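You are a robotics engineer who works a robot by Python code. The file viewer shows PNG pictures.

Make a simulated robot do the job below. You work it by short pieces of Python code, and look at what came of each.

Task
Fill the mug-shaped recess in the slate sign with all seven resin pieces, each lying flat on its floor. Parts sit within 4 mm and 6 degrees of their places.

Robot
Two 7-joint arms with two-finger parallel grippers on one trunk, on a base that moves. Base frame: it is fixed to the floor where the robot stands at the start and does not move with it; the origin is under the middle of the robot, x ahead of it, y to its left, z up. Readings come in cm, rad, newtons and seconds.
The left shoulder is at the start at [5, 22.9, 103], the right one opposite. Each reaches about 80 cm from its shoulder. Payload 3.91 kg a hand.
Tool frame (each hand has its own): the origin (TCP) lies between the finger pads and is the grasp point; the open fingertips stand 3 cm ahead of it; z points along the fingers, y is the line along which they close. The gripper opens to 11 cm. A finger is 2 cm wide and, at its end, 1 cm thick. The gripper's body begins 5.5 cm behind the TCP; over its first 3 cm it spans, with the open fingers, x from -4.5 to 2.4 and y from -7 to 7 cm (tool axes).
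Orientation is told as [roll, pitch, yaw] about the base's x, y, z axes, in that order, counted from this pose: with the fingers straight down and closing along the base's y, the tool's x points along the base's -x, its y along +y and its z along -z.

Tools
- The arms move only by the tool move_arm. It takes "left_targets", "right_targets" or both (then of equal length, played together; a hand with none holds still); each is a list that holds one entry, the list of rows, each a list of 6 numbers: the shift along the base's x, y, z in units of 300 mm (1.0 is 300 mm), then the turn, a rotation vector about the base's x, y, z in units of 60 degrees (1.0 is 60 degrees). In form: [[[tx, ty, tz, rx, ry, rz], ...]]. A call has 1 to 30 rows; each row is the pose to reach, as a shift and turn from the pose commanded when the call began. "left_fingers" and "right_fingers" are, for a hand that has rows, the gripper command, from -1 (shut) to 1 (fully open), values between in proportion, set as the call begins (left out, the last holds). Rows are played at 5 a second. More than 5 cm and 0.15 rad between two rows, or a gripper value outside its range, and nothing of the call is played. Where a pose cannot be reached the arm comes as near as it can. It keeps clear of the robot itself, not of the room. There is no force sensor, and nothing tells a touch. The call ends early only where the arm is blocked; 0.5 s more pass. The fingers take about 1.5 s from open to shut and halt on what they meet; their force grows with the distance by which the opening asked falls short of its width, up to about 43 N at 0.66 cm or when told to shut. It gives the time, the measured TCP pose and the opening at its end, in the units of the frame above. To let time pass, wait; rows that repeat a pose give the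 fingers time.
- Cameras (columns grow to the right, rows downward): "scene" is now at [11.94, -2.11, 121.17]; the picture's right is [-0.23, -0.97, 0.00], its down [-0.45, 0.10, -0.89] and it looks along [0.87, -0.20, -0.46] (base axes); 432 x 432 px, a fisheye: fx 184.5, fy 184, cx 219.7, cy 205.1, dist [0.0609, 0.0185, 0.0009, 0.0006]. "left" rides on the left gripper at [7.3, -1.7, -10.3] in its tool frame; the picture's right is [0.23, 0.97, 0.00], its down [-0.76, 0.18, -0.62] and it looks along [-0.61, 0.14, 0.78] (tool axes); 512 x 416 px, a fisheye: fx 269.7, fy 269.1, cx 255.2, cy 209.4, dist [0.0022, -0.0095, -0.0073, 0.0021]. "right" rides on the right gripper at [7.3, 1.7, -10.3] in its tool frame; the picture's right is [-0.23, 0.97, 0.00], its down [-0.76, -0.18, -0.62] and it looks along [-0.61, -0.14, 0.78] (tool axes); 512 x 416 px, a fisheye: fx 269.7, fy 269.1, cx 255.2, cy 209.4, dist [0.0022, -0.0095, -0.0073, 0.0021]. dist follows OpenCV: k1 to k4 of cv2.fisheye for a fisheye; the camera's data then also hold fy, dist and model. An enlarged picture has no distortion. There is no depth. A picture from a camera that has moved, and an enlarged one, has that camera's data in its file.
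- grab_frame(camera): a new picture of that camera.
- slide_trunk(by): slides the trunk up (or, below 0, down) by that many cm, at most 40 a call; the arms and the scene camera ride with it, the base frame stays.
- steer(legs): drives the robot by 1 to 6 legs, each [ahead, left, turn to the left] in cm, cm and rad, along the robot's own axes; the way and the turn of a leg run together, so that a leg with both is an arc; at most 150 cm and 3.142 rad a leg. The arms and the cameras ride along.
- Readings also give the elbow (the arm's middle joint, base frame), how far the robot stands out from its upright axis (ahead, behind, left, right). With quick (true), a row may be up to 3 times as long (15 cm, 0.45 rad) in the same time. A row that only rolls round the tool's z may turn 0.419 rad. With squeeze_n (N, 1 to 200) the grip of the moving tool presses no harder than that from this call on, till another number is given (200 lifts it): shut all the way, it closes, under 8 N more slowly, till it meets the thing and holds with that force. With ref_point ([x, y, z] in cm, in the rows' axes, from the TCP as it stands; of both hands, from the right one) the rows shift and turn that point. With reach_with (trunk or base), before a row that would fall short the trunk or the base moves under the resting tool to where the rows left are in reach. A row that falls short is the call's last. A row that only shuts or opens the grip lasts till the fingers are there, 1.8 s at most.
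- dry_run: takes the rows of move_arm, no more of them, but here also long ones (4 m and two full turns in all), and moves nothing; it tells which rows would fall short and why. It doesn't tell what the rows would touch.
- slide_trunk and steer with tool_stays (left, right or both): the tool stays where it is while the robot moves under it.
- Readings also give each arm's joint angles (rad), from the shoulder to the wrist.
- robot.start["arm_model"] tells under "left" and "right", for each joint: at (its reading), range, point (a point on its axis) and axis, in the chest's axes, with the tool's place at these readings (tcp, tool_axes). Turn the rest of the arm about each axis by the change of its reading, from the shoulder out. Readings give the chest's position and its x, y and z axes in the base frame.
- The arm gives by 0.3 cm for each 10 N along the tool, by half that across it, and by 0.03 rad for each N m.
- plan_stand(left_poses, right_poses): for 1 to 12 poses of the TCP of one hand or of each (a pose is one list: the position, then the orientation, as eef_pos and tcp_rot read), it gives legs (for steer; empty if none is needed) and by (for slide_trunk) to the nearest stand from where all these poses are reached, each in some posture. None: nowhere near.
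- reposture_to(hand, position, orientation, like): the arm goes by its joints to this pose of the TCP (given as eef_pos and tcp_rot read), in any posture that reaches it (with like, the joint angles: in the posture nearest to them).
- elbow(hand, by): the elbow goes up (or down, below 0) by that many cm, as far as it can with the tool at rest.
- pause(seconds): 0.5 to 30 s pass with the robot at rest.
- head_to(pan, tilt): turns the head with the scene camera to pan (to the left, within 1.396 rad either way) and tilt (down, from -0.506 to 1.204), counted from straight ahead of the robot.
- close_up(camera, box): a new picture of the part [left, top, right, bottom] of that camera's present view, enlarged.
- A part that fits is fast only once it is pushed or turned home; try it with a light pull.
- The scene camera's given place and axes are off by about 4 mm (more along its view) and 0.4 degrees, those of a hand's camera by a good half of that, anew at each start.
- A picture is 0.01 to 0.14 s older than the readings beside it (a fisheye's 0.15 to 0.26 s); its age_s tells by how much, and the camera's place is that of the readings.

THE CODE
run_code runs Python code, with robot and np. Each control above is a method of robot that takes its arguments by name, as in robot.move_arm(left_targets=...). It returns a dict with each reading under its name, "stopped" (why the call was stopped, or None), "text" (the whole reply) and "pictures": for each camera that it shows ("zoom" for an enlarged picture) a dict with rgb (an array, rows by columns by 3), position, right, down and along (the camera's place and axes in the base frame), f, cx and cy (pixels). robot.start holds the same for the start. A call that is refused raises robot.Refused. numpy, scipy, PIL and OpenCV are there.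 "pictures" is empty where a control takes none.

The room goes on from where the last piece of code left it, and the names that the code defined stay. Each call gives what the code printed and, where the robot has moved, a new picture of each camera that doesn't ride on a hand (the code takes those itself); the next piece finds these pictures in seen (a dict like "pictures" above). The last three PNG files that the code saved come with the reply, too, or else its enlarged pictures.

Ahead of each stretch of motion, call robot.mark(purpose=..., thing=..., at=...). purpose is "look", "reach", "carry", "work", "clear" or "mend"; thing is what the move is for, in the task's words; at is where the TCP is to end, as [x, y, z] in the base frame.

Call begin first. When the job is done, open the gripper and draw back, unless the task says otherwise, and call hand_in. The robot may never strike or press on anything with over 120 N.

Request:
begin()

```text
The code runs in /workdir/runs/start0.
time_s: 0.0
left_eef_pos: [41.1, 6.42, 115.31]
left_tcp_rot: [0.0, -0.001, 0.001]
left_grip_width: 11.0
left_joint angles: [2.19, 0.311, -1.424, 1.323, 2.108, -2.005, 1.18]
left_elbow: [29.51, 30.39, 120.63]
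right_eef_pos: [22.37, -18.19, 113.31]
right_tcp_rot: [0.0, 0.0, 0.0]
right_grip_width: 11.0
right_joint angles: [0.003, 2.395, 0.927, 2.077, -0.421, 1.691, -2.128]
right_elbow: [6.28, -42.66, 126.89]
trunk travel left (down, up): [-25.0, 25.3]
robot x, y, heading: [-0.07, -0.16, -0.001]
stands out: [45.7, 29.5, 37.1, 49.9]
chest position: [-0.04, 0.03, 103.01]
chest axes: [[1.0, 0.0, 0.0], [0.0, 1.0, 0.0], [0.0, 0.0, 1.0]]
head pan, tilt: [-0.23, 0.476]
at 0 s; pictures: scene
```

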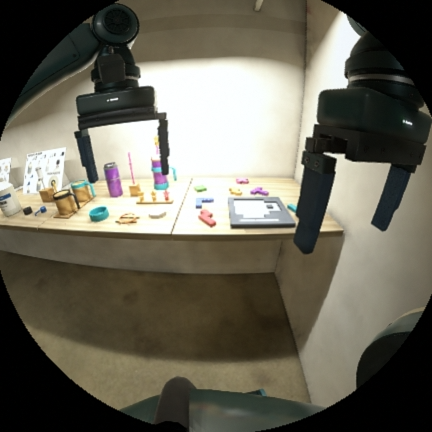

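```python
print(robot.start.keys())
for k,v in robot.start.items():
    if k not in('pictures','text'): print(k,v)
p=robot.start['pictures']['scene']; print({k:v for k,v in p.items() if k!='rgb'})
z=robot.close_up(camera='scene',box=[185,150,315,260])
print(z['text']); print({k:v for k,v in z['pictures']['zoom'].items() if k!='rgb'}, z['pictures']['zoom']['rgb'].shape)
```

```text
dict_keys(['stopped', 'text', 'time_s', 'left_eef_pos', 'left_tcp_rot', 'left_grip_width', 'left_joint angles', 'left_elbow', 'right_eef_pos', 'right_tcp_rot', 'right_grip_width', 'right_joint angles', 'right_elbow', 'trunk travel left (down, up)', 'robot x, y, heading', 'stands out', 'chest position', 'chest axes', 'head pan, tilt', 'pictures', 'arm_model'])
stopped None
time_s 0.0
left_eef_pos [41.1, 6.42, 115.31]
left_tcp_rot [0.0, -0.001, 0.001]
left_grip_width 11.0
left_joint angles [2.19, 0.311, -1.424, 1.323, 2.108, -2.005, 1.18]
left_elbow [29.51, 30.39, 120.63]
right_eef_pos [22.37, -18.19, 113.31]
right_tcp_rot [0.0, 0.0, 0.0]
right_grip_width 11.0
right_joint angles [0.003, 2.395, 0.927, 2.077, -0.421, 1.691, -2.128]
right_elbow [6.28, -42.66, 126.89]
trunk travel left (down, up) [-25.0, 25.3]
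robot x, y, heading [-0.07, -0.16, -0.001]
stands out [45.7, 29.5, 37.1, 49.9]
chest position [-0.04, 0.03, 103.01]
chest axes [[1.0, 0.0, 0.0], [0.0, 1.0, 0.0], [0.0, 0.0, 1.0]]
head pan, tilt [-0.23, 0.476]
arm_model {'left': {'at': [2.19039, 0.30997, -1.42349, 1.32226, 2.10749, -2.00608, 1.17932], 'range': [[-1.15192, 2.96706], [-0.40143, 2.56563], [-2.56563, 2.56563], [0.03491, 2.51327], [-2.86234, 2.86234], [-2.00713, 2.00713], [-3.00197, 3.00197]], 'point': [[5.0, 16.46, 0.0], [5.0, 22.9, 0.0], [12.21, 25.74, 5.14], [29.36, 30.47, 17.74], [34.1, 23.48, 22.71], [41.16, 6.38, 31.31], [41.16, 6.38, 25.81]], 'axis': [[0.0, -1.0, 0.0], [-0.5808, 0.0, 0.8141], [-0.7753, -0.305, -0.5531], [0.6109, -0.1397, -0.7793], [-0.3462, 0.8381, -0.4217], [-0.9243, -0.3818, 0.0001], [0.0, 0.0001, 1.0]], 'slides': [False, False, False, False, False, False, False], 'tcp': [41.16, 6.38, 12.31], 'tool_axes': [[-1.0, -0.0002, 0.0], [-0.0002, 1.0, -0.0001], [0.0, -0.0001, -1.0]]}, 'right': {'at': [0.00297, 2.39529, 0.92694, 2.07694, -0.42062, 1.69122, -2.12738], 'range': [[-1.15192, 2.96706], [-0.40143, 2.56563], [-2.56563, 2.56563], [0.03491, 2.51327], [-2.86234, 2.86234], [-2.00713, 2.00713], [-3.00197, 3.00197]], 'point': [[5.0, -16.46, 0.0], [5.0, -22.9, 0.0], [4.98, -29.21, 6.83], [6.13, -42.77, 23.85], [11.74, -35.3, 26.82], [22.45, -18.11, 29.28], [22.45, -18.11, 23.78]], 'axis': [[0.0, -1.0, 0.0], [-1.0, 0.0, -0.0029], [-0.0021, -0.679, 0.7342], [-0.801, 0.4407, 0.4052], [0.5247, 0.8427, 0.1205], [-0.8489, 0.5285, 0.0], [0.0002, 0.0003, -1.0]], 'slides': [False, False, False, False, False, False, False], 'tcp': [22.45, -18.1, 10.28], 'tool_axes': [[-1.0, 0.0004, -0.0002], [0.0004, 1.0, 0.0003], [0.0002, 0.0003, -1.0]]}}
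{'position': array([ 11.94,  -2.11, 121.17]), 'right': array([-0.2276, -0.9738,  0.    ]), 'down': array([-0.4467,  0.1044, -0.8886]), 'along': array([ 0.8653, -0.2022, -0.4587]), 'f': 184.5, 'cx': 219.7, 'cy': 205.1, 'fy': 184.0, 'dist': array([0.0609, 0.0185, 0.0009, 0.0006]), 'model': 'fisheye', 'age_s': 0.221}
3.06 times; it has an f, cx and cy of its own
{'position': array([ 11.94,  -2.11, 121.17]), 'right': array([-0.2276, -0.9738,  0.    ]), 'down': array([-0.4467,  0.1044, -0.8886]), 'along': array([ 0.8653, -0.2022, -0.4587]), 'f': 564.4, 'cx': 109.6, 'cy': 216.2, 'age_s': 0.221} (432, 432, 3)
at 0 s; pictures: 002_zoom.png
```

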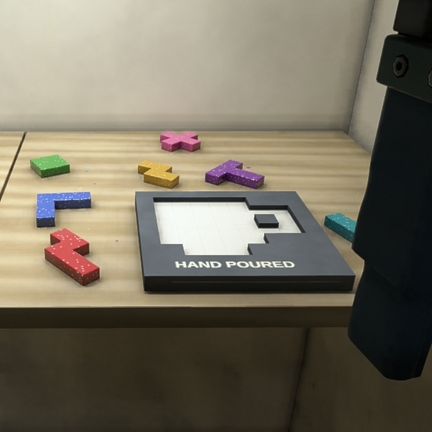

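```python
from PIL import Image
Z={}
for name,box in dict(a=[222,180,298,240],b=[188,172,256,230],c=[255,175,320,230]).items():
    z=robot.close_up(camera='scene',box=box); Z[name]=z['pictures']['zoom']
    Image.fromarray(Z[name]['rgb']).resize((864,864),Image.LANCZOS).save(f'z{name}.png')
    print({k:v for k,v in z['pictures']['zoom'].items() if k!='rgb'})
```

```text
{'position': array([ 11.94,  -2.11, 121.17]), 'right': array([-0.2276, -0.9738,  0.    ]), 'down': array([-0.4467,  0.1044, -0.8886]), 'along': array([ 0.8653, -0.2022, -0.4587]), 'f': 984.9, 'cx': -12.3, 'cy': 187.5, 'age_s': 0.221}
{'position': array([ 11.94,  -2.11, 121.17]), 'right': array([-0.2276, -0.9738,  0.    ]), 'down': array([-0.4467,  0.1044, -0.8886]), 'along': array([ 0.8653, -0.2022, -0.4587]), 'f': 1149.2, 'cx': 201.0, 'cy': 242.2, 'age_s': 0.221}
{'position': array([ 11.94,  -2.11, 121.17]), 'right': array([-0.2276, -0.9738,  0.    ]), 'down': array([-0.4467,  0.1044, -0.8886]), 'along': array([ 0.8653, -0.2022, -0.4587]), 'f': 1073.5, 'cx': -207.5, 'cy': 232.5, 'age_s': 0.221}
at 0 s; pictures: za.png, zb.png, zc.png
```

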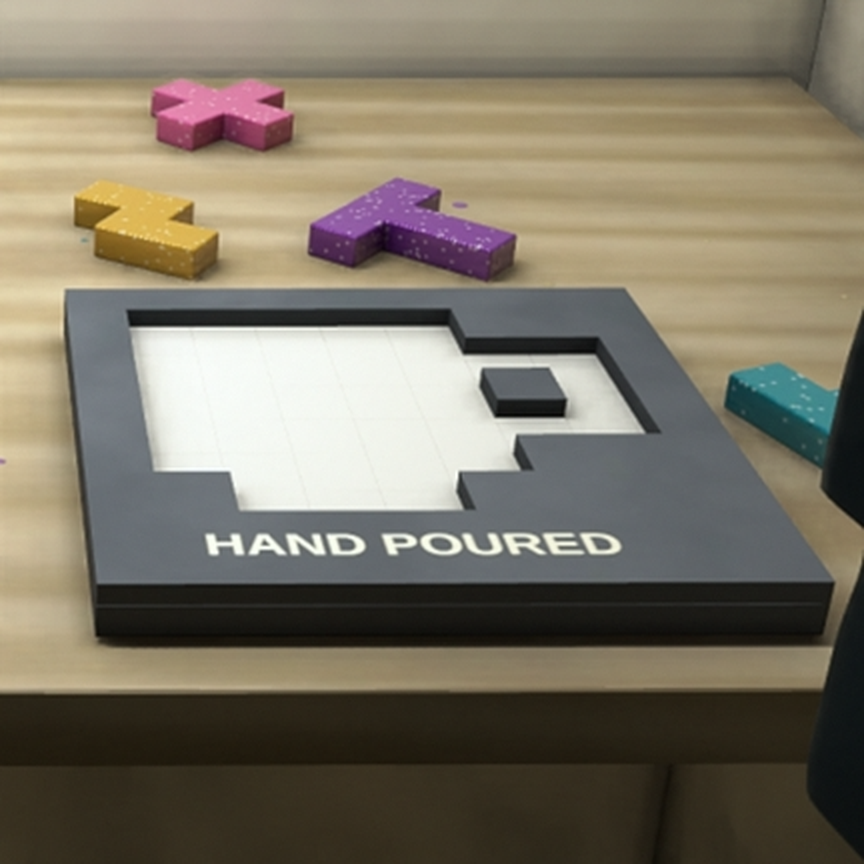

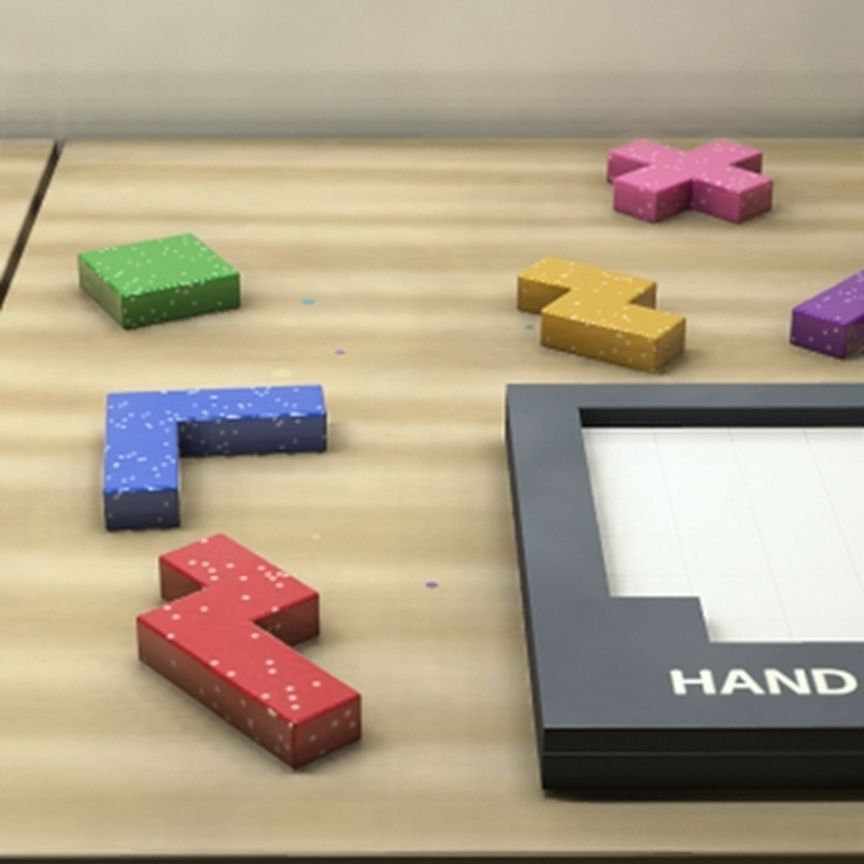

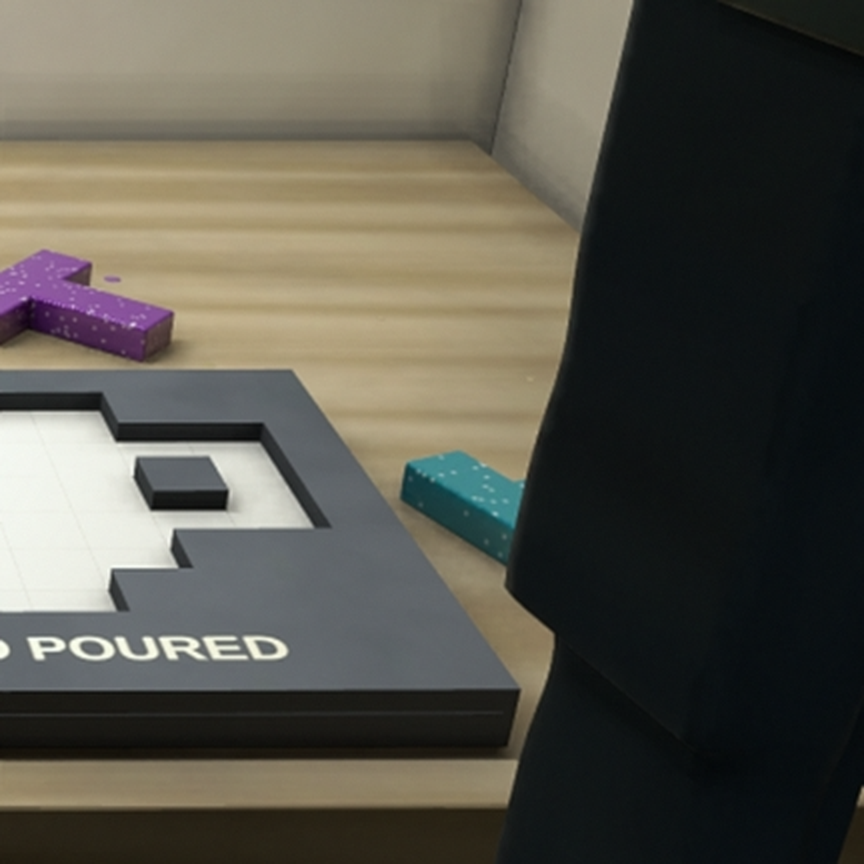

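```python
F0={}
for c in ['left','right']:
    r=robot.grab_frame(camera=c); F0[c]=r['pictures'][c]
    print({k:v for k,v in F0[c].items() if k!='rgb'})
    Image.fromarray(F0[c]['rgb']).resize((1024,832),Image.LANCZOS).save(f'{c}.png')
```

```text
{'position': array([ 33.9 ,   4.73, 125.5 ]), 'right': array([-0.2277,  0.9737,  0.0011]), 'down': array([0.7625, 0.1776, 0.6222]), 'along': array([ 0.6055,  0.1425, -0.7829]), 'f': 269.7, 'cx': 255.2, 'cy': 209.4, 'fy': 269.1, 'dist': array([ 0.0022, -0.0095, -0.0073,  0.0021]), 'model': 'fisheye', 'age_s': 0.211}
{'position': array([ 15.15, -16.42, 123.5 ]), 'right': array([2.267e-01, 9.740e-01, 4.000e-04]), 'down': array([ 0.7615, -0.1775,  0.6234]), 'along': array([ 0.6072, -0.141 , -0.7819]), 'f': 269.7, 'cx': 255.2, 'cy': 209.4, 'fy': 269.1, 'dist': array([ 0.0022, -0.0095, -0.0073,  0.0021]), 'model': 'fisheye', 'age_s': 0.231}
at 0 s; pictures: left.png, right.png
```

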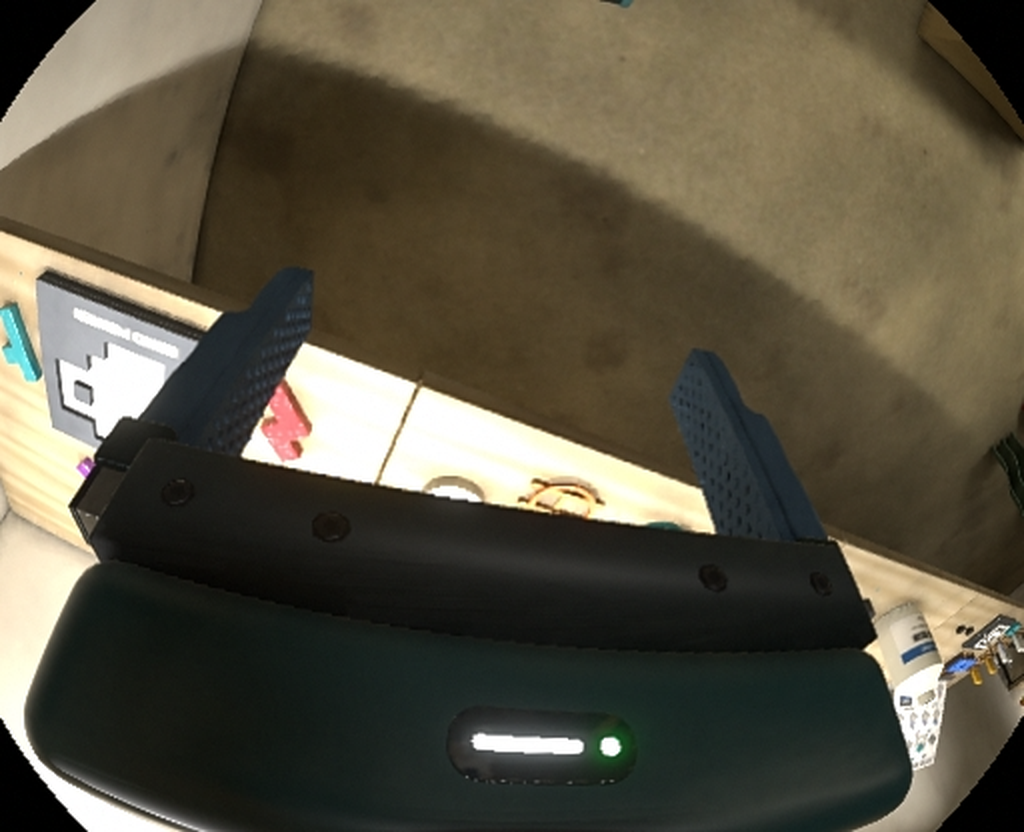

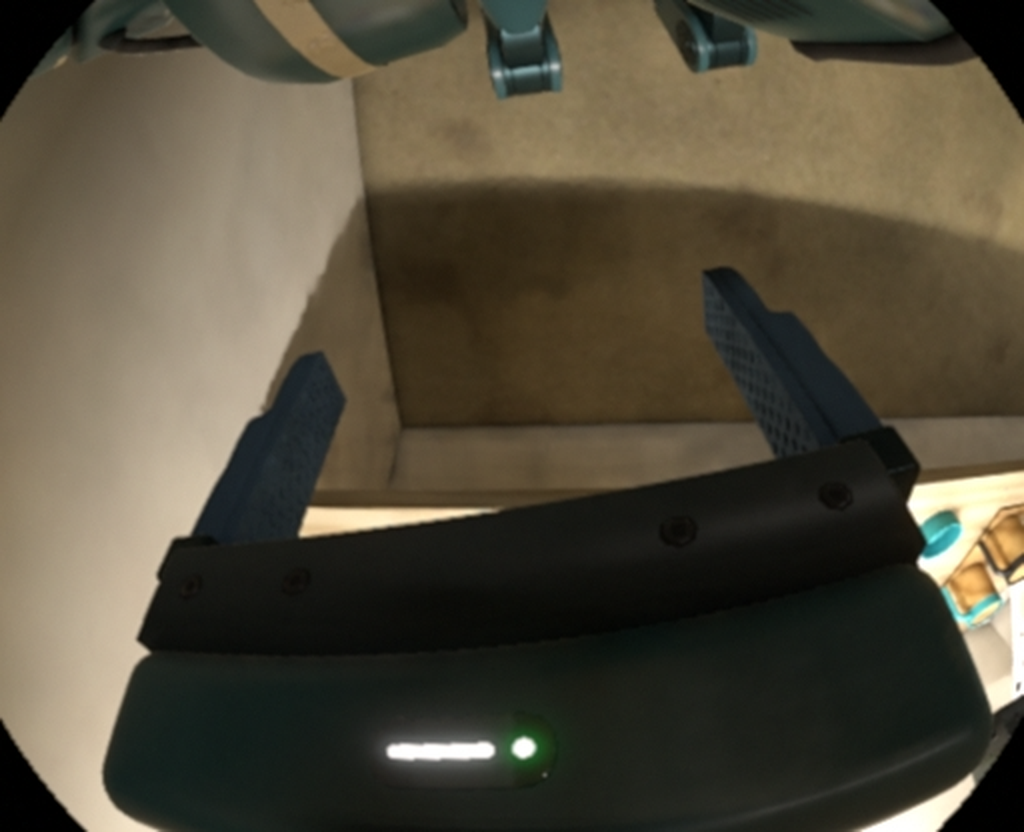

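```python
import cv2
def ray(p,u,v):
    if p.get('model')=='fisheye':
        K=np.array([[p['f'],0,p['cx']],[0,p['fy'],p['cy']],[0,0,1]])
        xd=(u-p['cx'])/p['f']; yd=(v-p['cy'])/p['fy']; td=np.hypot(xd,yd); k=p['dist']; t=td
        for _ in range(20):
            f=t*(1+k[0]*t**2+k[1]*t**4+k[2]*t**6+k[3]*t**8)-td
            df=1+3*k[0]*t**2+5*k[1]*t**4+7*k[2]*t**6+9*k[3]*t**8
            t-=f/df
        s=np.sin(t)/max(td,1e-9); c=np.array([xd*s,yd*s,np.cos(t)])
    else:
        c=np.array([(u-p['cx'])/p['f'],(v-p['cy'])/p['f'],1.]); c/=np.linalg.norm(c)
    d=c[0]*p['right']+c[1]*p['down']+c[2]*p['along']
    return d/np.linalg.norm(d)
def proj(p,X):
    X=np.asarray(X,float); d=X-p['position']
    x=d@p['right'];y=d@p['down'];z=d@p['along']
    if p.get('model')=='fisheye':
        r=np.hypot(x,y); t=np.arctan2(r,z); k=p['dist']
        td=t*(1+k[0]*t**2+k[1]*t**4+k[2]*t**6+k[3]*t**8); s=td/np.maximum(r,1e-9)
        return np.stack([p['f']*x*s+p['cx'],p['fy']*y*s+p['cy']],-1)
    return np.stack([p['f']*x/z+p['cx'],p['f']*y/z+p['cy']],-1)
def onz(p,u,v,z):
    d=ray(p,u,v); return p['position']+d*(z-p['position'][2])/d[2]
def tri(obs):
    A=np.zeros((3,3));b=np.zeros(3)
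    for p,u,v in obs:
        d=ray(p,u,v);M=np.eye(3)-np.outer(d,d);A+=M;b+=M@p['position']
    X=np.linalg.solve(A,b)
    return X,[np.linalg.norm(np.cross(X-p['position'],ray(p,u,v))) for p,u,v in obs]
def zoom(cam,box,name=None,scale=2):
    p=robot.close_up(camera=cam,box=[int(b) for b in box])['pictures']['zoom']
    if name:
        h,w=p['rgb'].shape[:2]
        Image.fromarray(p['rgb']).resize((w*scale,h*scale),Image.LANCZOS).save(name+'.png')
    return p
L0=zoom('left',[0,120,110,245],'l0'); print(L0['rgb'].shape,L0['f'])
L1=zoom('left',[110,160,220,250],'l1')
```

```text
(512, 512, 3) 553.5
at 0 s; pictures: l0.png, l1.png
```

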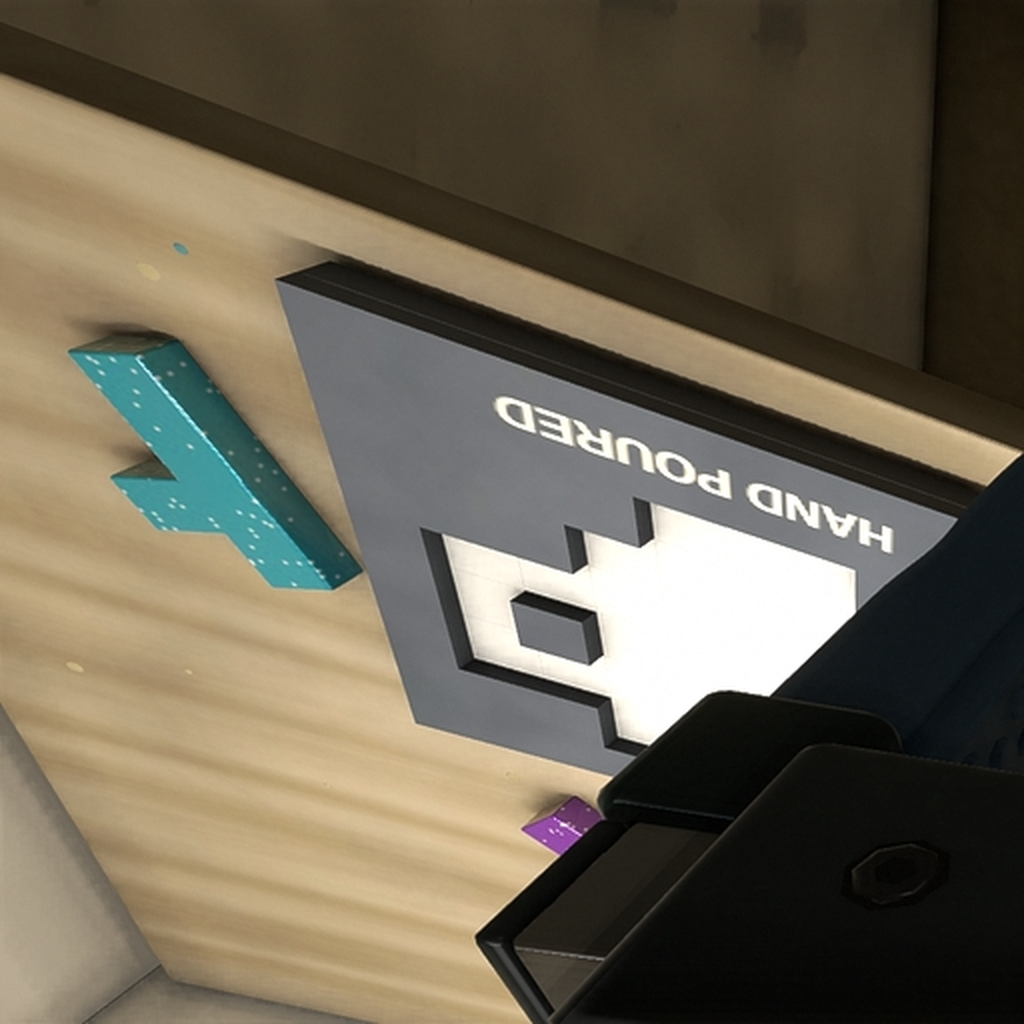

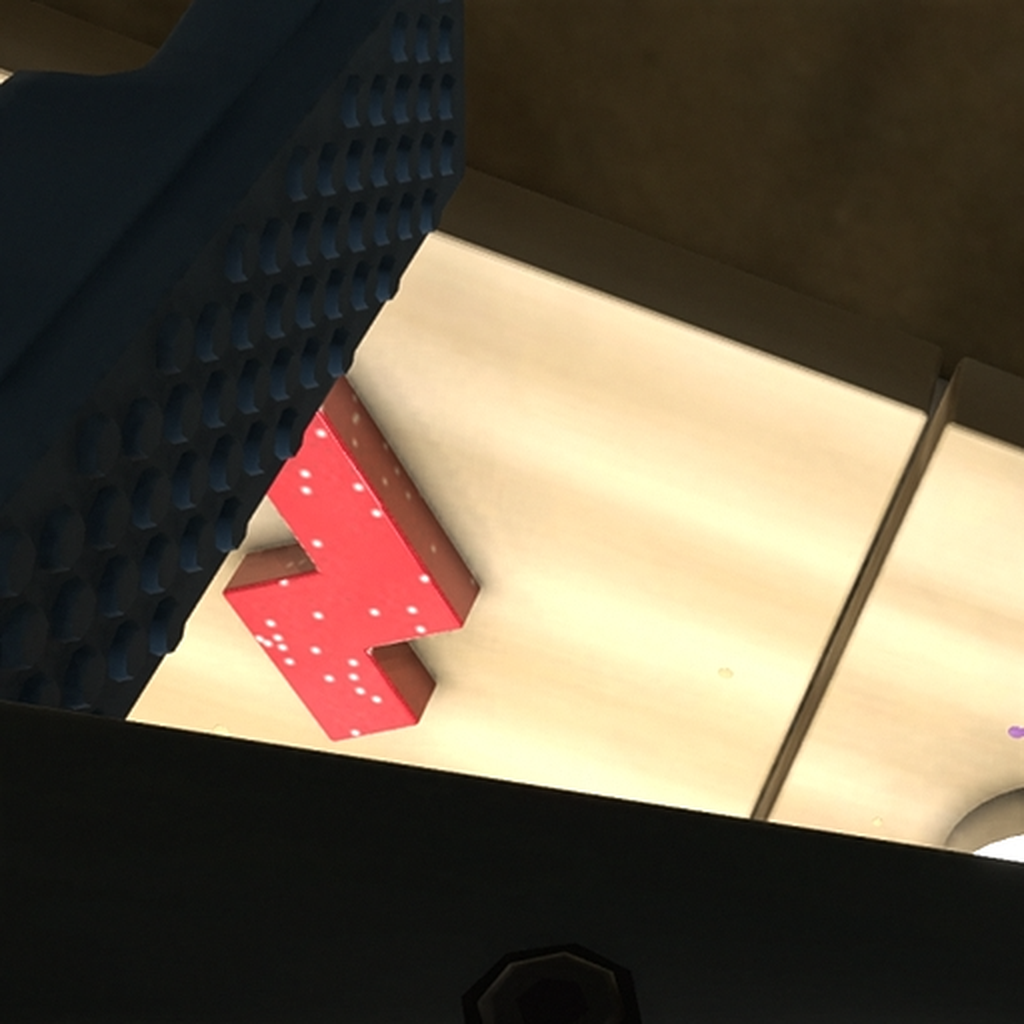

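```python
h=lambda u:(u+.5)/2-.5
def T(*o): 
    X,e=tri([(p,h(u),h(v)) for p,u,v in o]); print(X.round(2),np.round(e,2)); return X
T((Z['a'],833,582),(L0,276,280))
T((Z['a'],625,289),(L0,416,722))
T((Z['a'],661,433),(L0,421,528))
T((Z['a'],598,337),(L0,459,667))
T((Z['a'],457,472),(L0,634,498))
T((Z['a'],827,634),(L0,331,262))
print('red')
T((Z['b'],138,617),(L1,462,626))
T((Z['b'],318,594),(L1,224,593))
T((Z['b'],222,534),(L1,333,741))
T((Z['b'],140,659),(L1,480,587))
```

```text
[ 57.69 -41.05  85.86] [0.27 0.27]
[ 80.03 -46.24  85.6 ] [0.37 0.37]
[ 67.94 -40.86  85.81] [0.33 0.33]
[ 75.63 -42.52  85.85] [0.36 0.36]
[ 62.38 -29.58  88.64] [0.53 0.53]
[ 57.84 -41.37  83.63] [0.33 0.33]
red
[71.42 -7.63 85.99] [0.3 0.3]
[ 71.84 -13.21  85.8 ] [0.3 0.3]
[ 76.32 -10.94  85.78] [0.33 0.33]
[71.38 -7.62 84.56] [0.29 0.29]
at 0 s; pictures: none, as the robot has not moved
```

```python
from PIL import ImageDraw
def ortho(p,z,x0,x1,y0,y1,s=15,name=None,grid=5):
    # image: up = +x, left = +y
    xs=x1-(np.arange(int((x1-x0)*s))+.5)/s; ys=y1-(np.arange(int((y1-y0)*s))+.5)/s
    X,Y=np.meshgrid(xs,ys,indexing='ij'); P=np.stack([X,Y,np.full_like(X,z)],-1)
    uv=proj(p,P).astype(np.float32)
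    im=cv2.remap(p['rgb'],uv[...,0],uv[...,1],cv2.INTER_CUBIC)
    if name:
        I=Image.fromarray(im); d=ImageDraw.Draw(I)
        if grid:
            for x in np.arange(np.ceil(x0/grid)*grid,x1,grid):
                v=(x1-x)*s; d.line([(0,v),(8,v)],fill=(255,0,0)); d.text((10,v-5),f'{x:g}',fill=(255,0,0))
                for y in np.arange(np.ceil(y0/grid)*grid,y1,grid):
                    u=(y1-y)*s; d.ellipse([u-1,v-1,u+1,v+1],fill=(0,0,0))
            for y in np.arange(np.ceil(y0/grid)*grid,y1,grid):
                u=(y1-y)*s; d.line([(u,0),(u,8)],fill=(255,0,0)); d.text((u-8,10),f'{y:g}',fill=(255,0,0))
        I.save(name+'.png')
    return im
Zw=zoom('scene',[185,160,310,245])
ortho(Zw,85.8,50,115,-62,3,15,'o1')
ortho(Z['a'],85.8,52,115,-55,-12,16,'o2')
ortho(L0,85.8,50,90,-62,-15,20,'o3')
```

```text
at 0 s; pictures: o1.png, o2.png, o3.png
```

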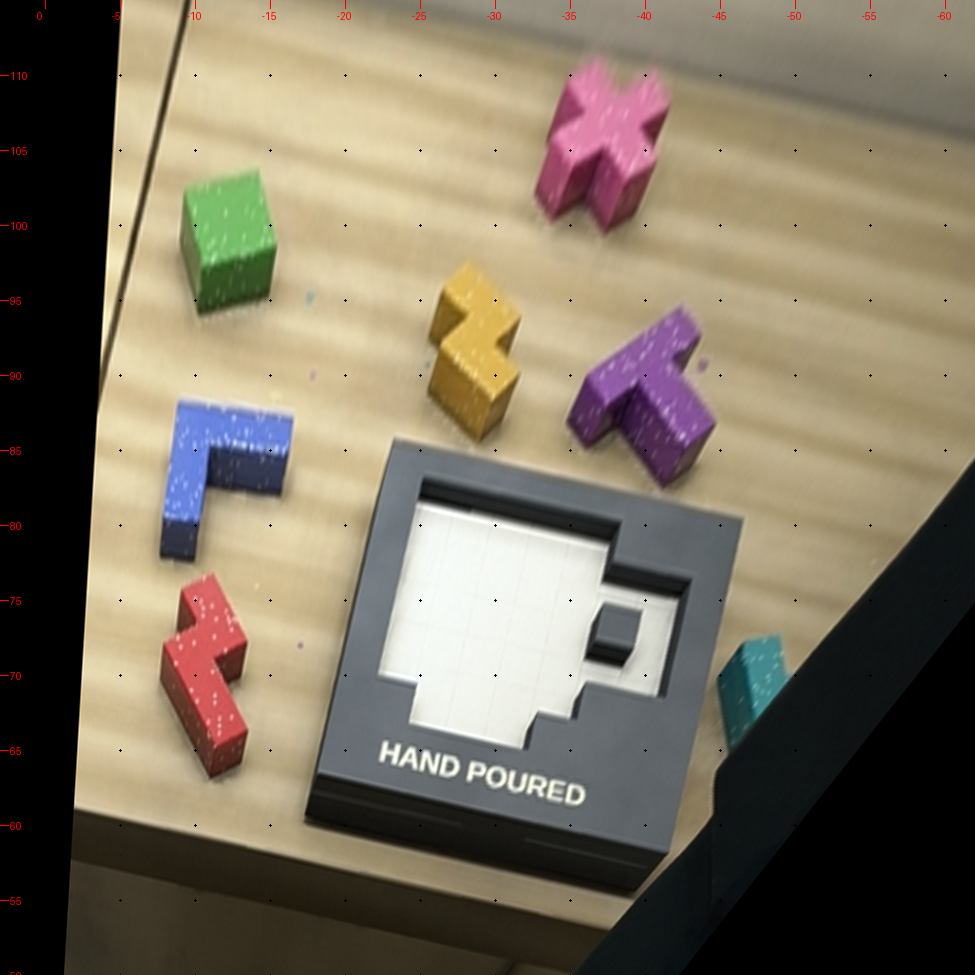

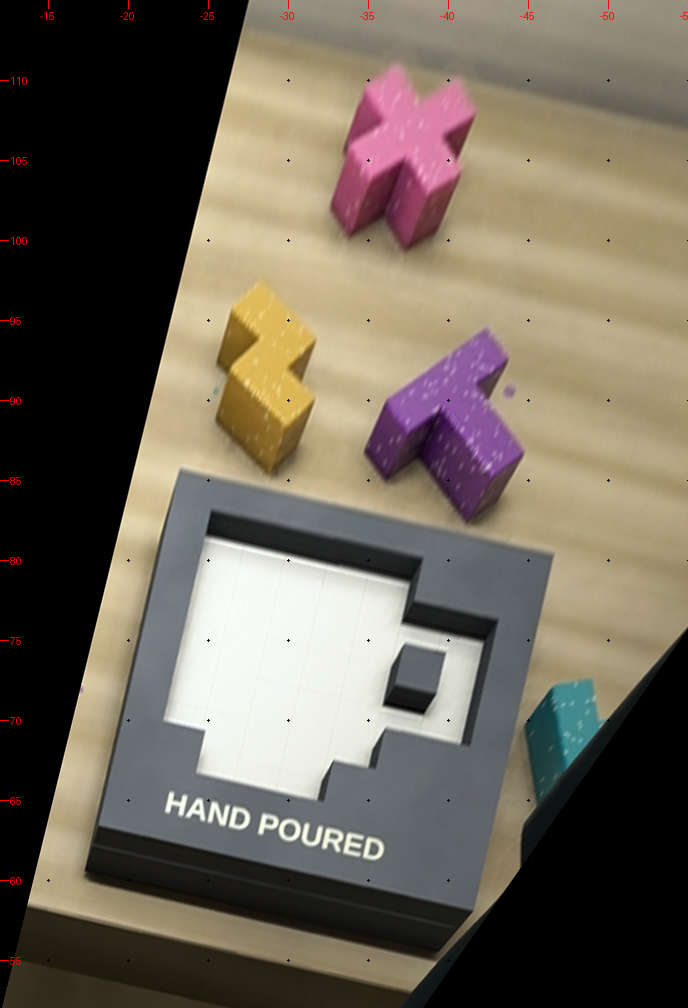

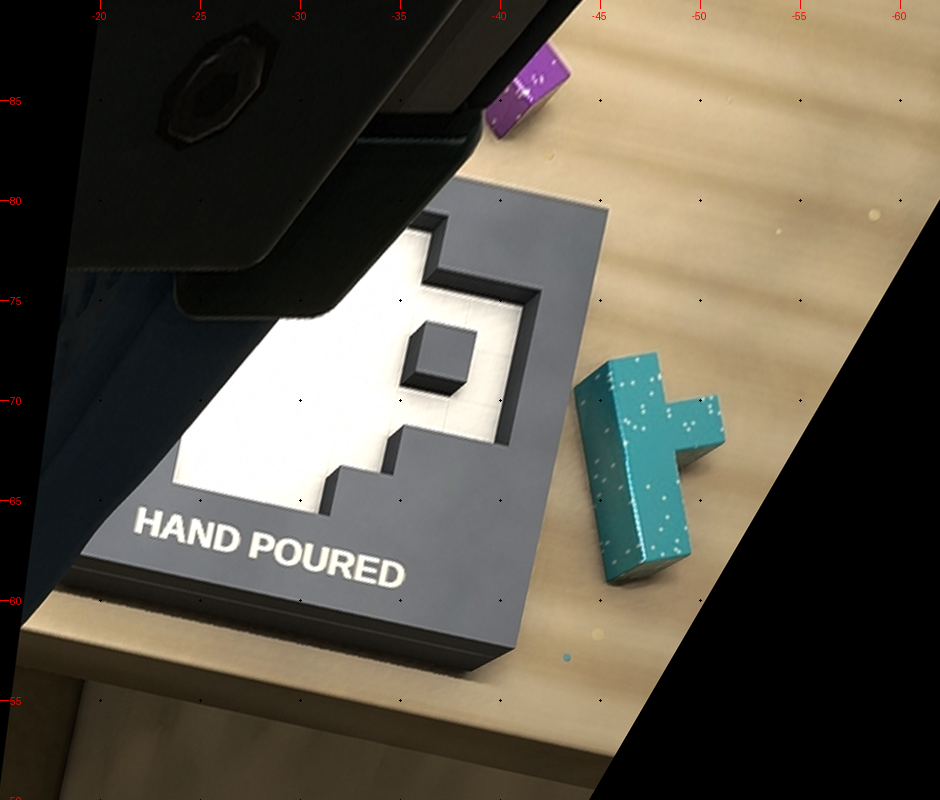

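```python
rec=["XXXXX..","XXXXXXX","XXXXX.X","XXXXXXX","XXXXX..",".XXX..."]
cells=lambda L:[(c,r) for r,s in enumerate(L) for c,ch in enumerate(s) if ch=='X']
REC=set(cells(rec))
SH=dict(X=[".X.","XXX",".X."],T=["XXX",".X.",".X."],V=["XXX","X..","X.."],N=["XX..",".XXX"],Y=["X.","XX","X.","X."],Z=["XX.",".XX"],O=["XX","XX"])
def norm(cs):
    a=min(c for c,r in cs);b=min(r for c,r in cs);return tuple(sorted((c-a,r-b) for c,r in cs))
def oris(cs,flip):
    o=set()
    for f in ([0,1] if flip else [0]):
        c=[(-a,b) if f else (a,b) for a,b in cs]
        for k in range(4):
            o.add(norm(c)); c=[(-b,a) for a,b in c]
    return o
def solve(flip):
    O={k:oris(cells(v),flip) for k,v in SH.items()}; sols=[]
    def rec_(free,left,cur):
        if not free: sols.append(dict(cur));return
        t=min(free)
        for k in left:
            for o in O[k]:
                dc,dr=t[0]-o[0][0],t[1]-o[0][1]; s={(a+dc,b+dr) for a,b in o}
                if s<=free: rec_(free-s,left-{k},cur+[(k,s)])
    rec_(REC,set(SH),[]); return sols
def show(s):
    for r in range(6): print(''.join(next((k for k,v in s.items() if (c,r) in v),'.') for c in range(7)))
    print()
S=solve(False); print(len(S)); [show(s) for s in S]
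S2=solve(True); print(len(S2)); [show(s) for s in S2]
```

```text
1
ZZTTT..
YZZTVVV
YYNTX.V
YNNXXXV
YNOOX..
.NOO...

1
ZZTTT..
YZZTVVV
YYNTX.V
YNNXXXV
YNOOX..
.NOO...
at 0 s; pictures: none, as the robot has not moved
```

```python
p0=robot.start['pictures']['scene']
a=np.radians(-13); U=np.array([np.cos(a),np.sin(a),0]); V=np.array([-np.sin(a),np.cos(a),0])
for uv,z in [((275,272),0),((290,330),0),((310,398),0),((343,232),84.2),((200,235),84.2),((100,231),84.2),((298,179),84.2),((150,268),0)]:
    X=onz(p0,*uv,z); print(uv,X.round(1),'u,v',round(X@U,1),round(X@V,1))
zoom('scene',[230,200,380,420],'w')
zoom('scene',[100,300,400,432],'w2')
pts=dict(X=(107,-37.5),O=(101,-12),N=(70,-10.5),V=(86,-11),Y=(67,-47.5),T=(90,-40),Z=(93,-28.5),c=(74,-31))
for k,v in pts.items(): print(k,np.round([np.r_[v,0]@U,np.r_[v,0]@V],1))
for hand in ['left','right']:
    for keys in ['XONVYTZc','Xc','ONVZc','XTYc']:
        try:
            r=robot.plan_stand(**{hand+'_poses':[[*pts[k],88,0,0,a] for k in keys]}); print(hand,keys,r['text'])
        except Exception as e: print(hand,keys,e)
```

```text
(275, 272) [105.6 -73.4   0. ] u,v 119.4 -47.8
(290, 330) [ 53.1 -59.7   0. ] u,v 65.2 -46.3
(310, 398) [ 10.4 -51.2   0. ] u,v 21.6 -47.6
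(343, 232) [ 49.5 -58.7  84.2] u,v 61.4 -46.0
(200, 235) [61.9 -7.  84.2] u,v 61.9 7.1
(100, 231) [71.1 30.6 84.2] u,v 62.4 45.8
(298, 179) [106.2 -76.5  84.2] u,v 120.7 -50.6
(150, 268) [134.4  33.7   0. ] u,v 123.4 63.0
X [112.7 -12.5]
O [101.1  11. ]
N [70.6  5.5]
V [86.3  8.6]
Y [ 76.  -31.2]
T [ 96.7 -18.7]
Z [97.  -6.8]
c [ 79.1 -13.6]
left XONVYTZc legs: [[37.5, -22.5, 0.0], [0.0, 0.0, -1.571]]
by: -20.0
left Xc legs: [[37.5, -7.5, 0.0], [0.0, 0.0, -1.571]]
by: 0.0
left ONVZc legs: [[37.5, -22.5, 0.0], [0.0, 0.0, -0.524]]
by: 20.0
left XTYc legs: [[37.5, -15.0, 0.0], [0.0, 0.0, -1.047]]
by: 0.0
right XONVYTZc legs: [[45.0, -7.5, 0.0]]
by: 0.0
right Xc legs: [[45.0, -7.5, 0.0]]
by: 0.0
right ONVZc legs: [[45.0, 0.0, 0.0]]
by: 0.0
right XTYc legs: [[45.0, -7.5, 0.0]]
by: 0.0
at 0 s; pictures: scene, w.png, w2.png
```

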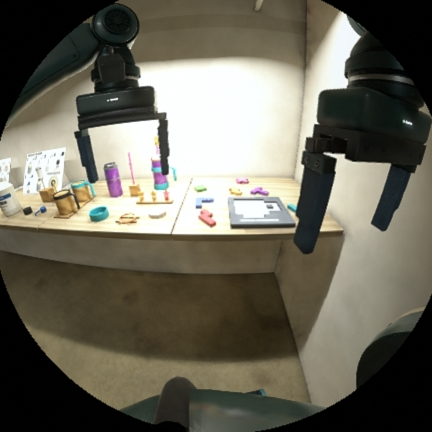

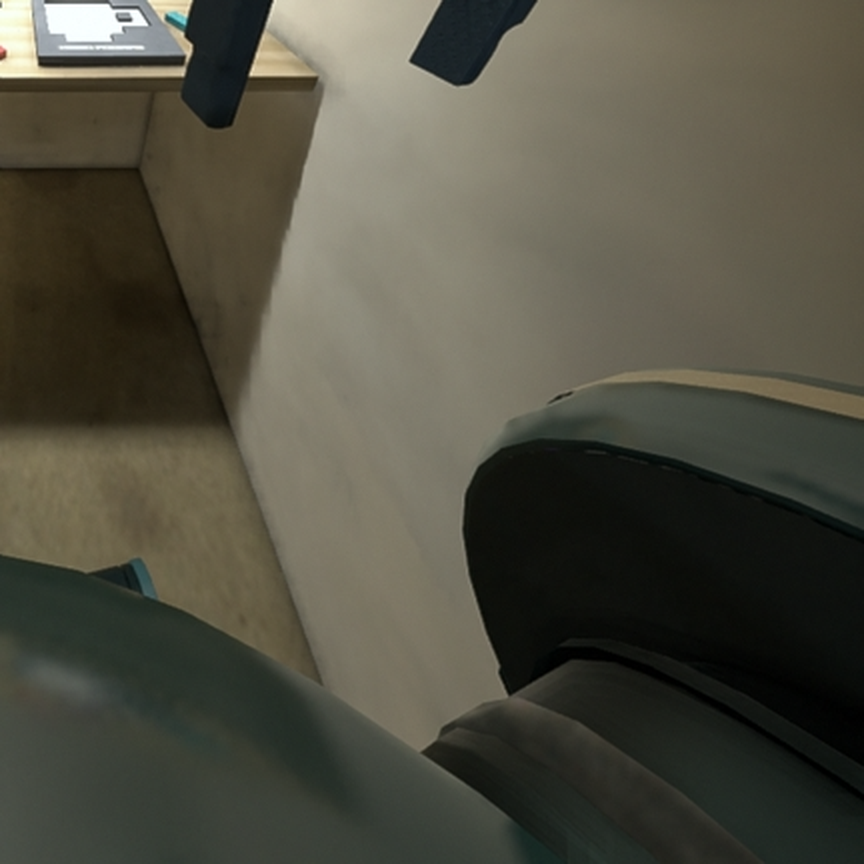

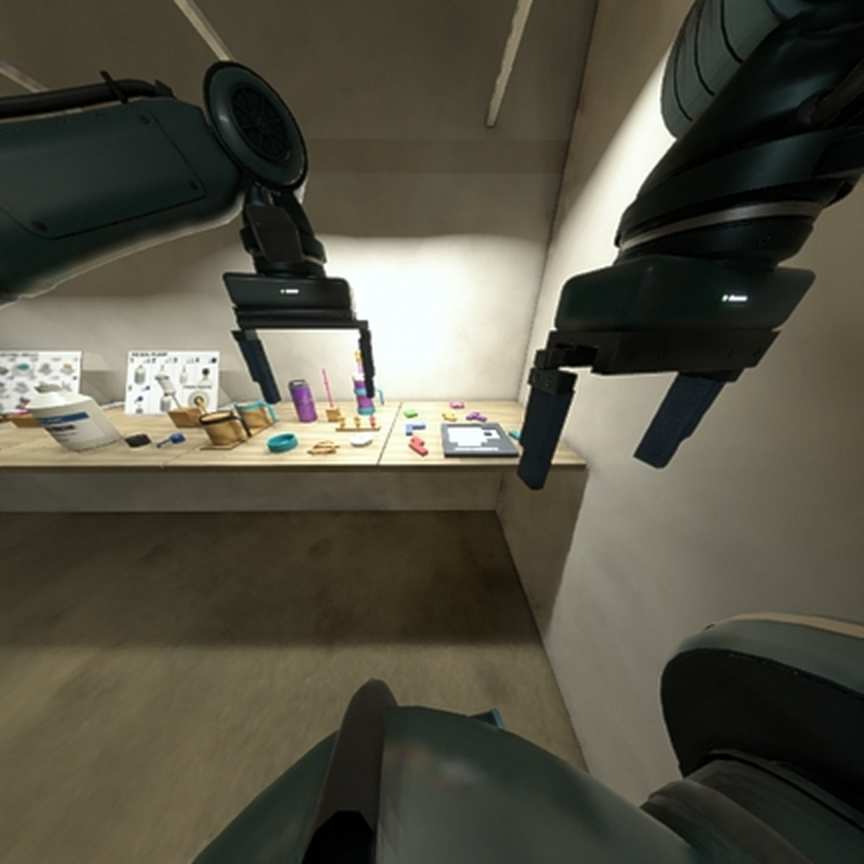

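```python
from scipy.spatial.transform import Rotation as Rot
from scipy.optimize import least_squares
AM=robot.start['arm_model']['right']
def fk(q,AM=AM):
    R=np.eye(3);t=np.zeros(3);P=[]
    for i in range(7):
        p=np.array(AM['point'][i]);ax=np.array(AM['axis'][i]);ax=ax/np.linalg.norm(ax)
        P.append(R@p+t)
        Ri=Rot.from_rotvec(ax*(q[i]-AM['at'][i])).as_matrix()
        t=R@(p-Ri@p)+t;R=R@Ri
    return R@np.array(AM['tcp'])+t,R@np.array(AM['tool_axes']).T,P
R0=np.diag([-1.,1,-1])
def Ryaw(y): return Rot.from_euler('z',y).as_matrix()@R0
rng=np.array(AM['range'])
def ik(pos,yaw,chest,head,q0):
    Rh=Rot.from_euler('z',head).as_matrix()
    pt=Rh.T@(np.array(pos)-chest);Rt=Rh.T@Ryaw(yaw)
    def f(q):
        p,R,_=fk(q);return np.r_[p-pt,30*Rot.from_matrix(R@Rt.T).as_rotvec(),0.15*((q-rng.mean(1))/(np.ptp(rng,axis=1)/2))**3]
    q0=np.clip(q0,rng[:,0]+.01,rng[:,1]-.01)
    r=least_squares(f,q0,bounds=(rng[:,0],rng[:,1]));e=np.linalg.norm(r.fun[:6])
    el=Rh@fk(r.x)[2][3]+chest
    return r.x,e,el
uv=lambda u,v,z:u*U+v*V+[0,0,z]
poses=[('Yp',76,-31,-172),('Yt',79,-5.5,-193),('Np',73,5,-63),('Nt',79,-11,-103),('Zp',98,-7,-225),('Zt',85.5,-7,-193),('Op',101,11,-85),('Ot',73.8,-13,-103),('Tp',96.7,-18.7,-50),('Tt',83,-13.5,-103),('Xp',112.7,-12.5,-60),('Xt',78,-16,-103),('Vp',86,8.6,-98),('Vt',80.5,-21,-193)]
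for c in [np.array([40,9,103.]),np.array([40,9,113.]),np.array([48,6,113.])]:
    print(c,round(c@U,1),round(c@V,1))
    for n,u,v,y in poses:
        q0=np.array([1.2,1.6,0.3,1.5,0,1.5,-np.pi-np.radians(y-30)])
        q,e,el=ik(uv(u,v,88),np.radians(y),c,0,q0)
        print(n,q.round(2),round(e,2),'elbow u,v,z',np.round([el@U,el@V,el[2]],0))
for px in [(160,190),(115,196),(135,193),(65,215),(82,200),(99,218)]:
    X=onz(p0,*px,84.3);print(px,np.round([X@U,X@V],0))
zoom('scene',[90,120,200,230],'w')
```

```text
[ 40.   9. 103.] 37.0 17.8
Yp [ 0.59  2.07 -0.86  1.84 -1.22  1.28 -0.26] 0.0 elbow u,v,z [ 47. -32. 115.]
Yt [-0.43  2.08  0.36  2.16 -1.24  1.23  0.95] 0.0 elbow u,v,z [ 61. -28. 116.]
Np [-0.69  2.29  0.74  2.33 -1.22  1.15 -0.87] 0.0 elbow u,v,z [ 66. -22. 119.]
Nt [-0.16  1.99  0.07  2.13 -1.26  1.27 -0.78] 0.0 elbow u,v,z [ 57. -30. 115.]
Zp [ 1.77  0.92 -1.76  1.28 -1.45  1.57  1.14] 0.0 elbow u,v,z [ 72. -22. 107.]
Zt [ 1.77  1.24 -1.68  1.89 -1.49  1.63  0.88] 0.0 elbow u,v,z [ 65. -29. 105.]
Op [ 1.73  0.43 -1.77  0.95 -1.38  1.55 -1.15] 0.0 elbow u,v,z [ 77.  -8. 107.]
Ot [ 0.3   1.99 -0.37  2.29 -1.29  1.28 -0.8 ] 0.0 elbow u,v,z [ 52. -32. 115.]
Tp [ 1.75  1.12 -1.71  1.23 -1.51  1.62 -2.17] 0.0 elbow u,v,z [ 68. -26. 105.]
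Tt [ 1.6   1.45 -1.47  1.95 -1.52  1.69 -0.84] 0.0 elbow u,v,z [ 59. -32. 103.]
Xp [ 1.62  0.43 -1.35  0.13 -1.81  1.57 -2.39] 4.51 elbow u,v,z [ 78.  -8. 105.]
Xt [ 0.16  1.98 -0.28  2.1  -1.27  1.28 -0.95] 0.0 elbow u,v,z [ 53. -31. 115.]
Vp [ 1.83  0.8  -1.78  1.8  -1.4   1.51 -0.45] 0.0 elbow u,v,z [ 73. -19. 109.]
Vt [ 0.16  1.98 -0.34  1.93 -1.24  1.28  0.43] 0.0 elbow u,v,z [ 53. -31. 115.]
[ 40.   9. 113.] 37.0 17.8
Yp [ 0.44  1.95 -0.99  1.83 -1.32  1.01 -0.22] 0.0 elbow u,v,z [ 50. -33. 123.]
Yt [ 1.3   1.33 -1.48  2.15 -1.72  1.46  1.05] 0.0 elbow u,v,z [ 62. -30. 111.]
Np [ 1.47  1.04 -1.7   2.32 -1.76  1.45 -0.75] 0.0 elbow u,v,z [ 70. -25. 111.]
Nt [ 1.05  1.48 -1.24  2.11 -1.71  1.44 -0.71] 0.0 elbow u,v,z [ 58. -32. 111.]
Zp [ 1.5   0.92 -1.65  1.27 -1.57  1.43  1.14] 0.0 elbow u,v,z [ 72. -22. 111.]
Zt [ 1.39  1.24 -1.55  1.88 -1.67  1.45  0.88] 0.0 elbow u,v,z [ 65. -29. 111.]
Op [ 1.52  0.42 -1.69  0.94 -1.52  1.43 -1.15] 0.0 elbow u,v,z [ 78.  -8. 111.]
Ot [ 0.03  1.85 -0.42  2.28 -1.61  1.1  -0.69] 0.0 elbow u,v,z [ 55. -32. 121.]
Tp [ 1.44  1.12 -1.58  1.22 -1.58  1.44 -2.17] 0.0 elbow u,v,z [ 68. -26. 111.]
Tt [ 1.17  1.44 -1.33  1.94 -1.68  1.44 -0.84] 0.0 elbow u,v,z [ 59. -32. 111.]
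Xp [ 1.45  0.42 -1.28  0.13 -1.83  1.41 -2.39] 4.65 elbow u,v,z [ 78.  -8. 110.]
Xt [-0.1   1.83 -0.28  2.09 -1.53  1.11 -0.86] 0.0 elbow u,v,z [ 56. -32. 120.]
Vp [ 1.55  0.8  -1.73  1.79 -1.63  1.4  -0.43] 0.0 elbow u,v,z [ 74. -19. 112.]
Vt [-0.05  1.83 -0.35  1.92 -1.45  1.11  0.5 ] 0.0 elbow u,v,z [ 56. -32. 120.]
[ 48.   6. 113.] 45.4 16.6
Yp [ 0.72  2.15 -1.34  2.09 -1.41  0.92 -0.2 ] 0.0 elbow u,v,z [ 52. -33. 125.]
Yt [ 1.07  1.44 -1.32  2.45 -1.8   1.46  1.24] 0.0 elbow u,v,z [ 68. -33. 111.]
Np [ 1.37  0.95 -1.67  2.51 -1.83  1.52 -0.47] 1.55 elbow u,v,z [ 80. -24. 109.]
Nt [-0.02  1.84 -0.38  2.43 -1.69  1.11 -0.51] 0.0 elbow u,v,z [ 64. -33. 120.]
Zp [ 1.46  1.12 -1.61  1.71 -1.64  1.44  1.38] 0.0 elbow u,v,z [ 76. -27. 111.]
Zt [ 1.23  1.38 -1.42  2.22 -1.74  1.46  1.07] 0.0 elbow u,v,z [ 69. -32. 111.]
Op [ 1.55  0.6  -1.73  1.44 -1.56  1.4  -0.82] 0.0 elbow u,v,z [ 85. -14. 112.]
Ot [ 0.84  1.86 -1.24  2.51 -1.75  1.19 -0.63] 1.36 elbow u,v,z [ 58. -35. 118.]
Tp [ 1.29  1.37 -1.43  1.66 -1.64  1.44 -1.97] 0.0 elbow u,v,z [ 70. -32. 111.]
Tt [-0.08  1.83 -0.29  2.26 -1.6   1.11 -0.67] 0.0 elbow u,v,z [ 65. -33. 120.]
Xp [ 1.48  0.74 -1.62  0.76 -1.54  1.44 -2.07] 0.0 elbow u,v,z [ 83. -18. 111.]
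Xt [ 0.42  1.94 -0.88  2.39 -1.65  1.04 -0.73] 0.0 elbow u,v,z [ 59. -34. 122.]
Vp [ 1.54  0.84 -1.75  2.1  -1.69  1.41 -0.16] 0.0 elbow u,v,z [ 82. -21. 112.]
Vt [ 0.48  1.96 -0.96  2.23 -1.54  1.02  0.61] 0.0 elbow u,v,z [ 58. -34. 123.]
(160, 190) [101.  32.]
(115, 196) [94. 56.]
(135, 193) [98. 46.]
(65, 215) [73. 74.]
(82, 200) [90. 76.]
(99, 218) [72. 52.]
at 0 s; pictures: w.png
```

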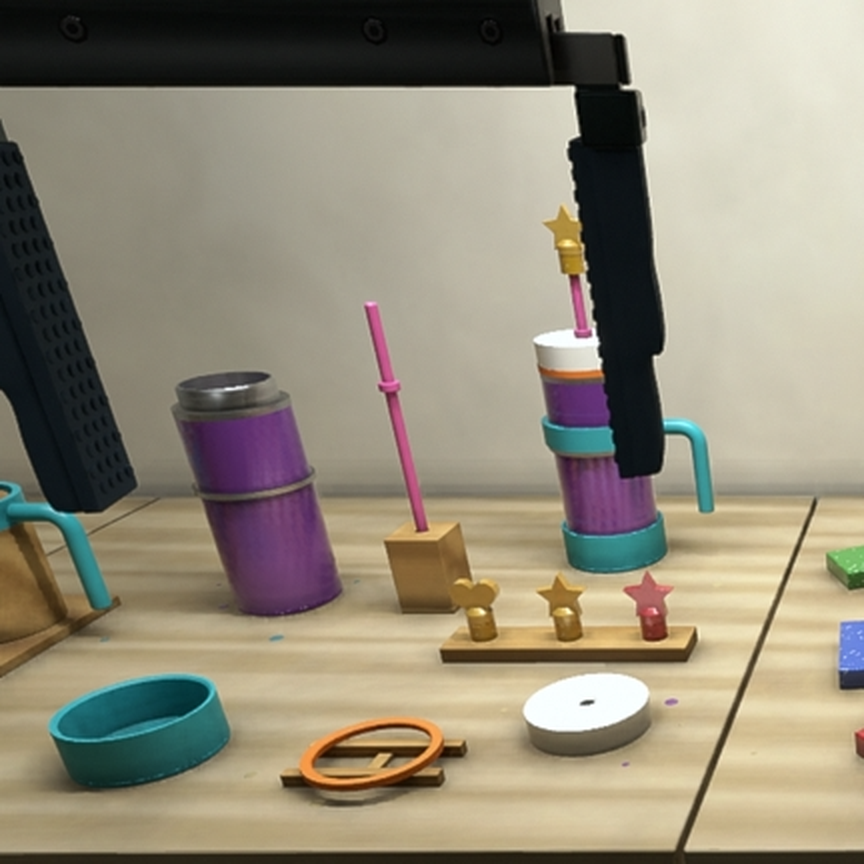

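```python
robot.mark(purpose='reach',thing='teal resin piece (drive up to the bench)',at=[62.4,-9.2,113.3])
r=robot.steer(legs=[[40,9,0]]); print(r['text'])
robot.mark(purpose='look',thing='slate sign',at=[62.4,-9.2,113.3])
r=robot.head_to(pan=-0.8,tilt=0.75); print(r['text'])
```

```text
time_s: 2.6
left_eef_pos: [80.77, 16.21, 115.26]
left_tcp_rot: [0.001, -0.001, 0.012]
left_grip_width: 11.0
left_joint angles: [2.19, 0.309, -1.424, 1.321, 2.108, -2.005, 1.18]
left_elbow: [69.1, 40.46, 120.64]
right_eef_pos: [62.35, -8.63, 113.24]
right_tcp_rot: [0.0, 0.001, 0.013]
right_grip_width: 11.0
right_joint angles: [0.003, 2.396, 0.927, 2.077, -0.421, 1.691, -2.128]
right_elbow: [46.54, -33.55, 126.86]
trunk travel left (down, up): [-25.0, 25.3]
robot x, y, heading: [39.77, 8.99, 0.01]
stands out: [45.6, 29.5, 37.1, 49.9]
chest position: [39.71, 9.14, 103.08]
chest axes: [[0.9999, 0.0129, 0.0006], [-0.0129, 0.9999, 0.0001], [-0.0006, -0.0001, 1.0]]
head pan, tilt: [-0.23, 0.476]
time_s: 4.0
left_eef_pos: [80.93, 16.07, 115.23]
left_tcp_rot: [0.0, 0.0, 0.014]
left_grip_width: 11.0
left_joint angles: [2.19, 0.311, -1.424, 1.323, 2.108, -2.005, 1.18]
left_elbow: [69.1, 40.46, 120.64]
right_eef_pos: [62.6, -8.47, 113.27]
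right_tcp_rot: [0.0, 0.001, 0.013]
right_grip_width: 11.0
right_joint angles: [0.003, 2.395, 0.927, 2.077, -0.421, 1.691, -2.128]
right_elbow: [46.58, -33.48, 126.65]
trunk travel left (down, up): [-25.0, 25.3]
robot x, y, heading: [39.82, 9.0, 0.01]
stands out: [45.7, 29.5, 37.1, 49.9]
chest position: [39.88, 9.16, 102.87]
chest axes: [[0.9999, 0.0129, 0.0], [-0.0129, 0.9999, 0.0], [0.0, 0.0, 1.0]]
head pan, tilt: [-0.801, 0.752]
at 4 s; pictures: scene
```

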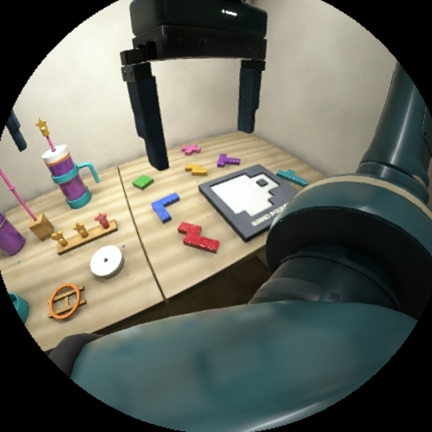

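```python
A={}
A['s1']=zoom('scene',[195,155,312,250],'s1')
A['s2']=zoom('scene',[125,165,228,260],'s2')
A['s3']=zoom('scene',[175,135,250,185],'s3')
```

```text
at 4 s; pictures: s1.png, s2.png, s3.png
```

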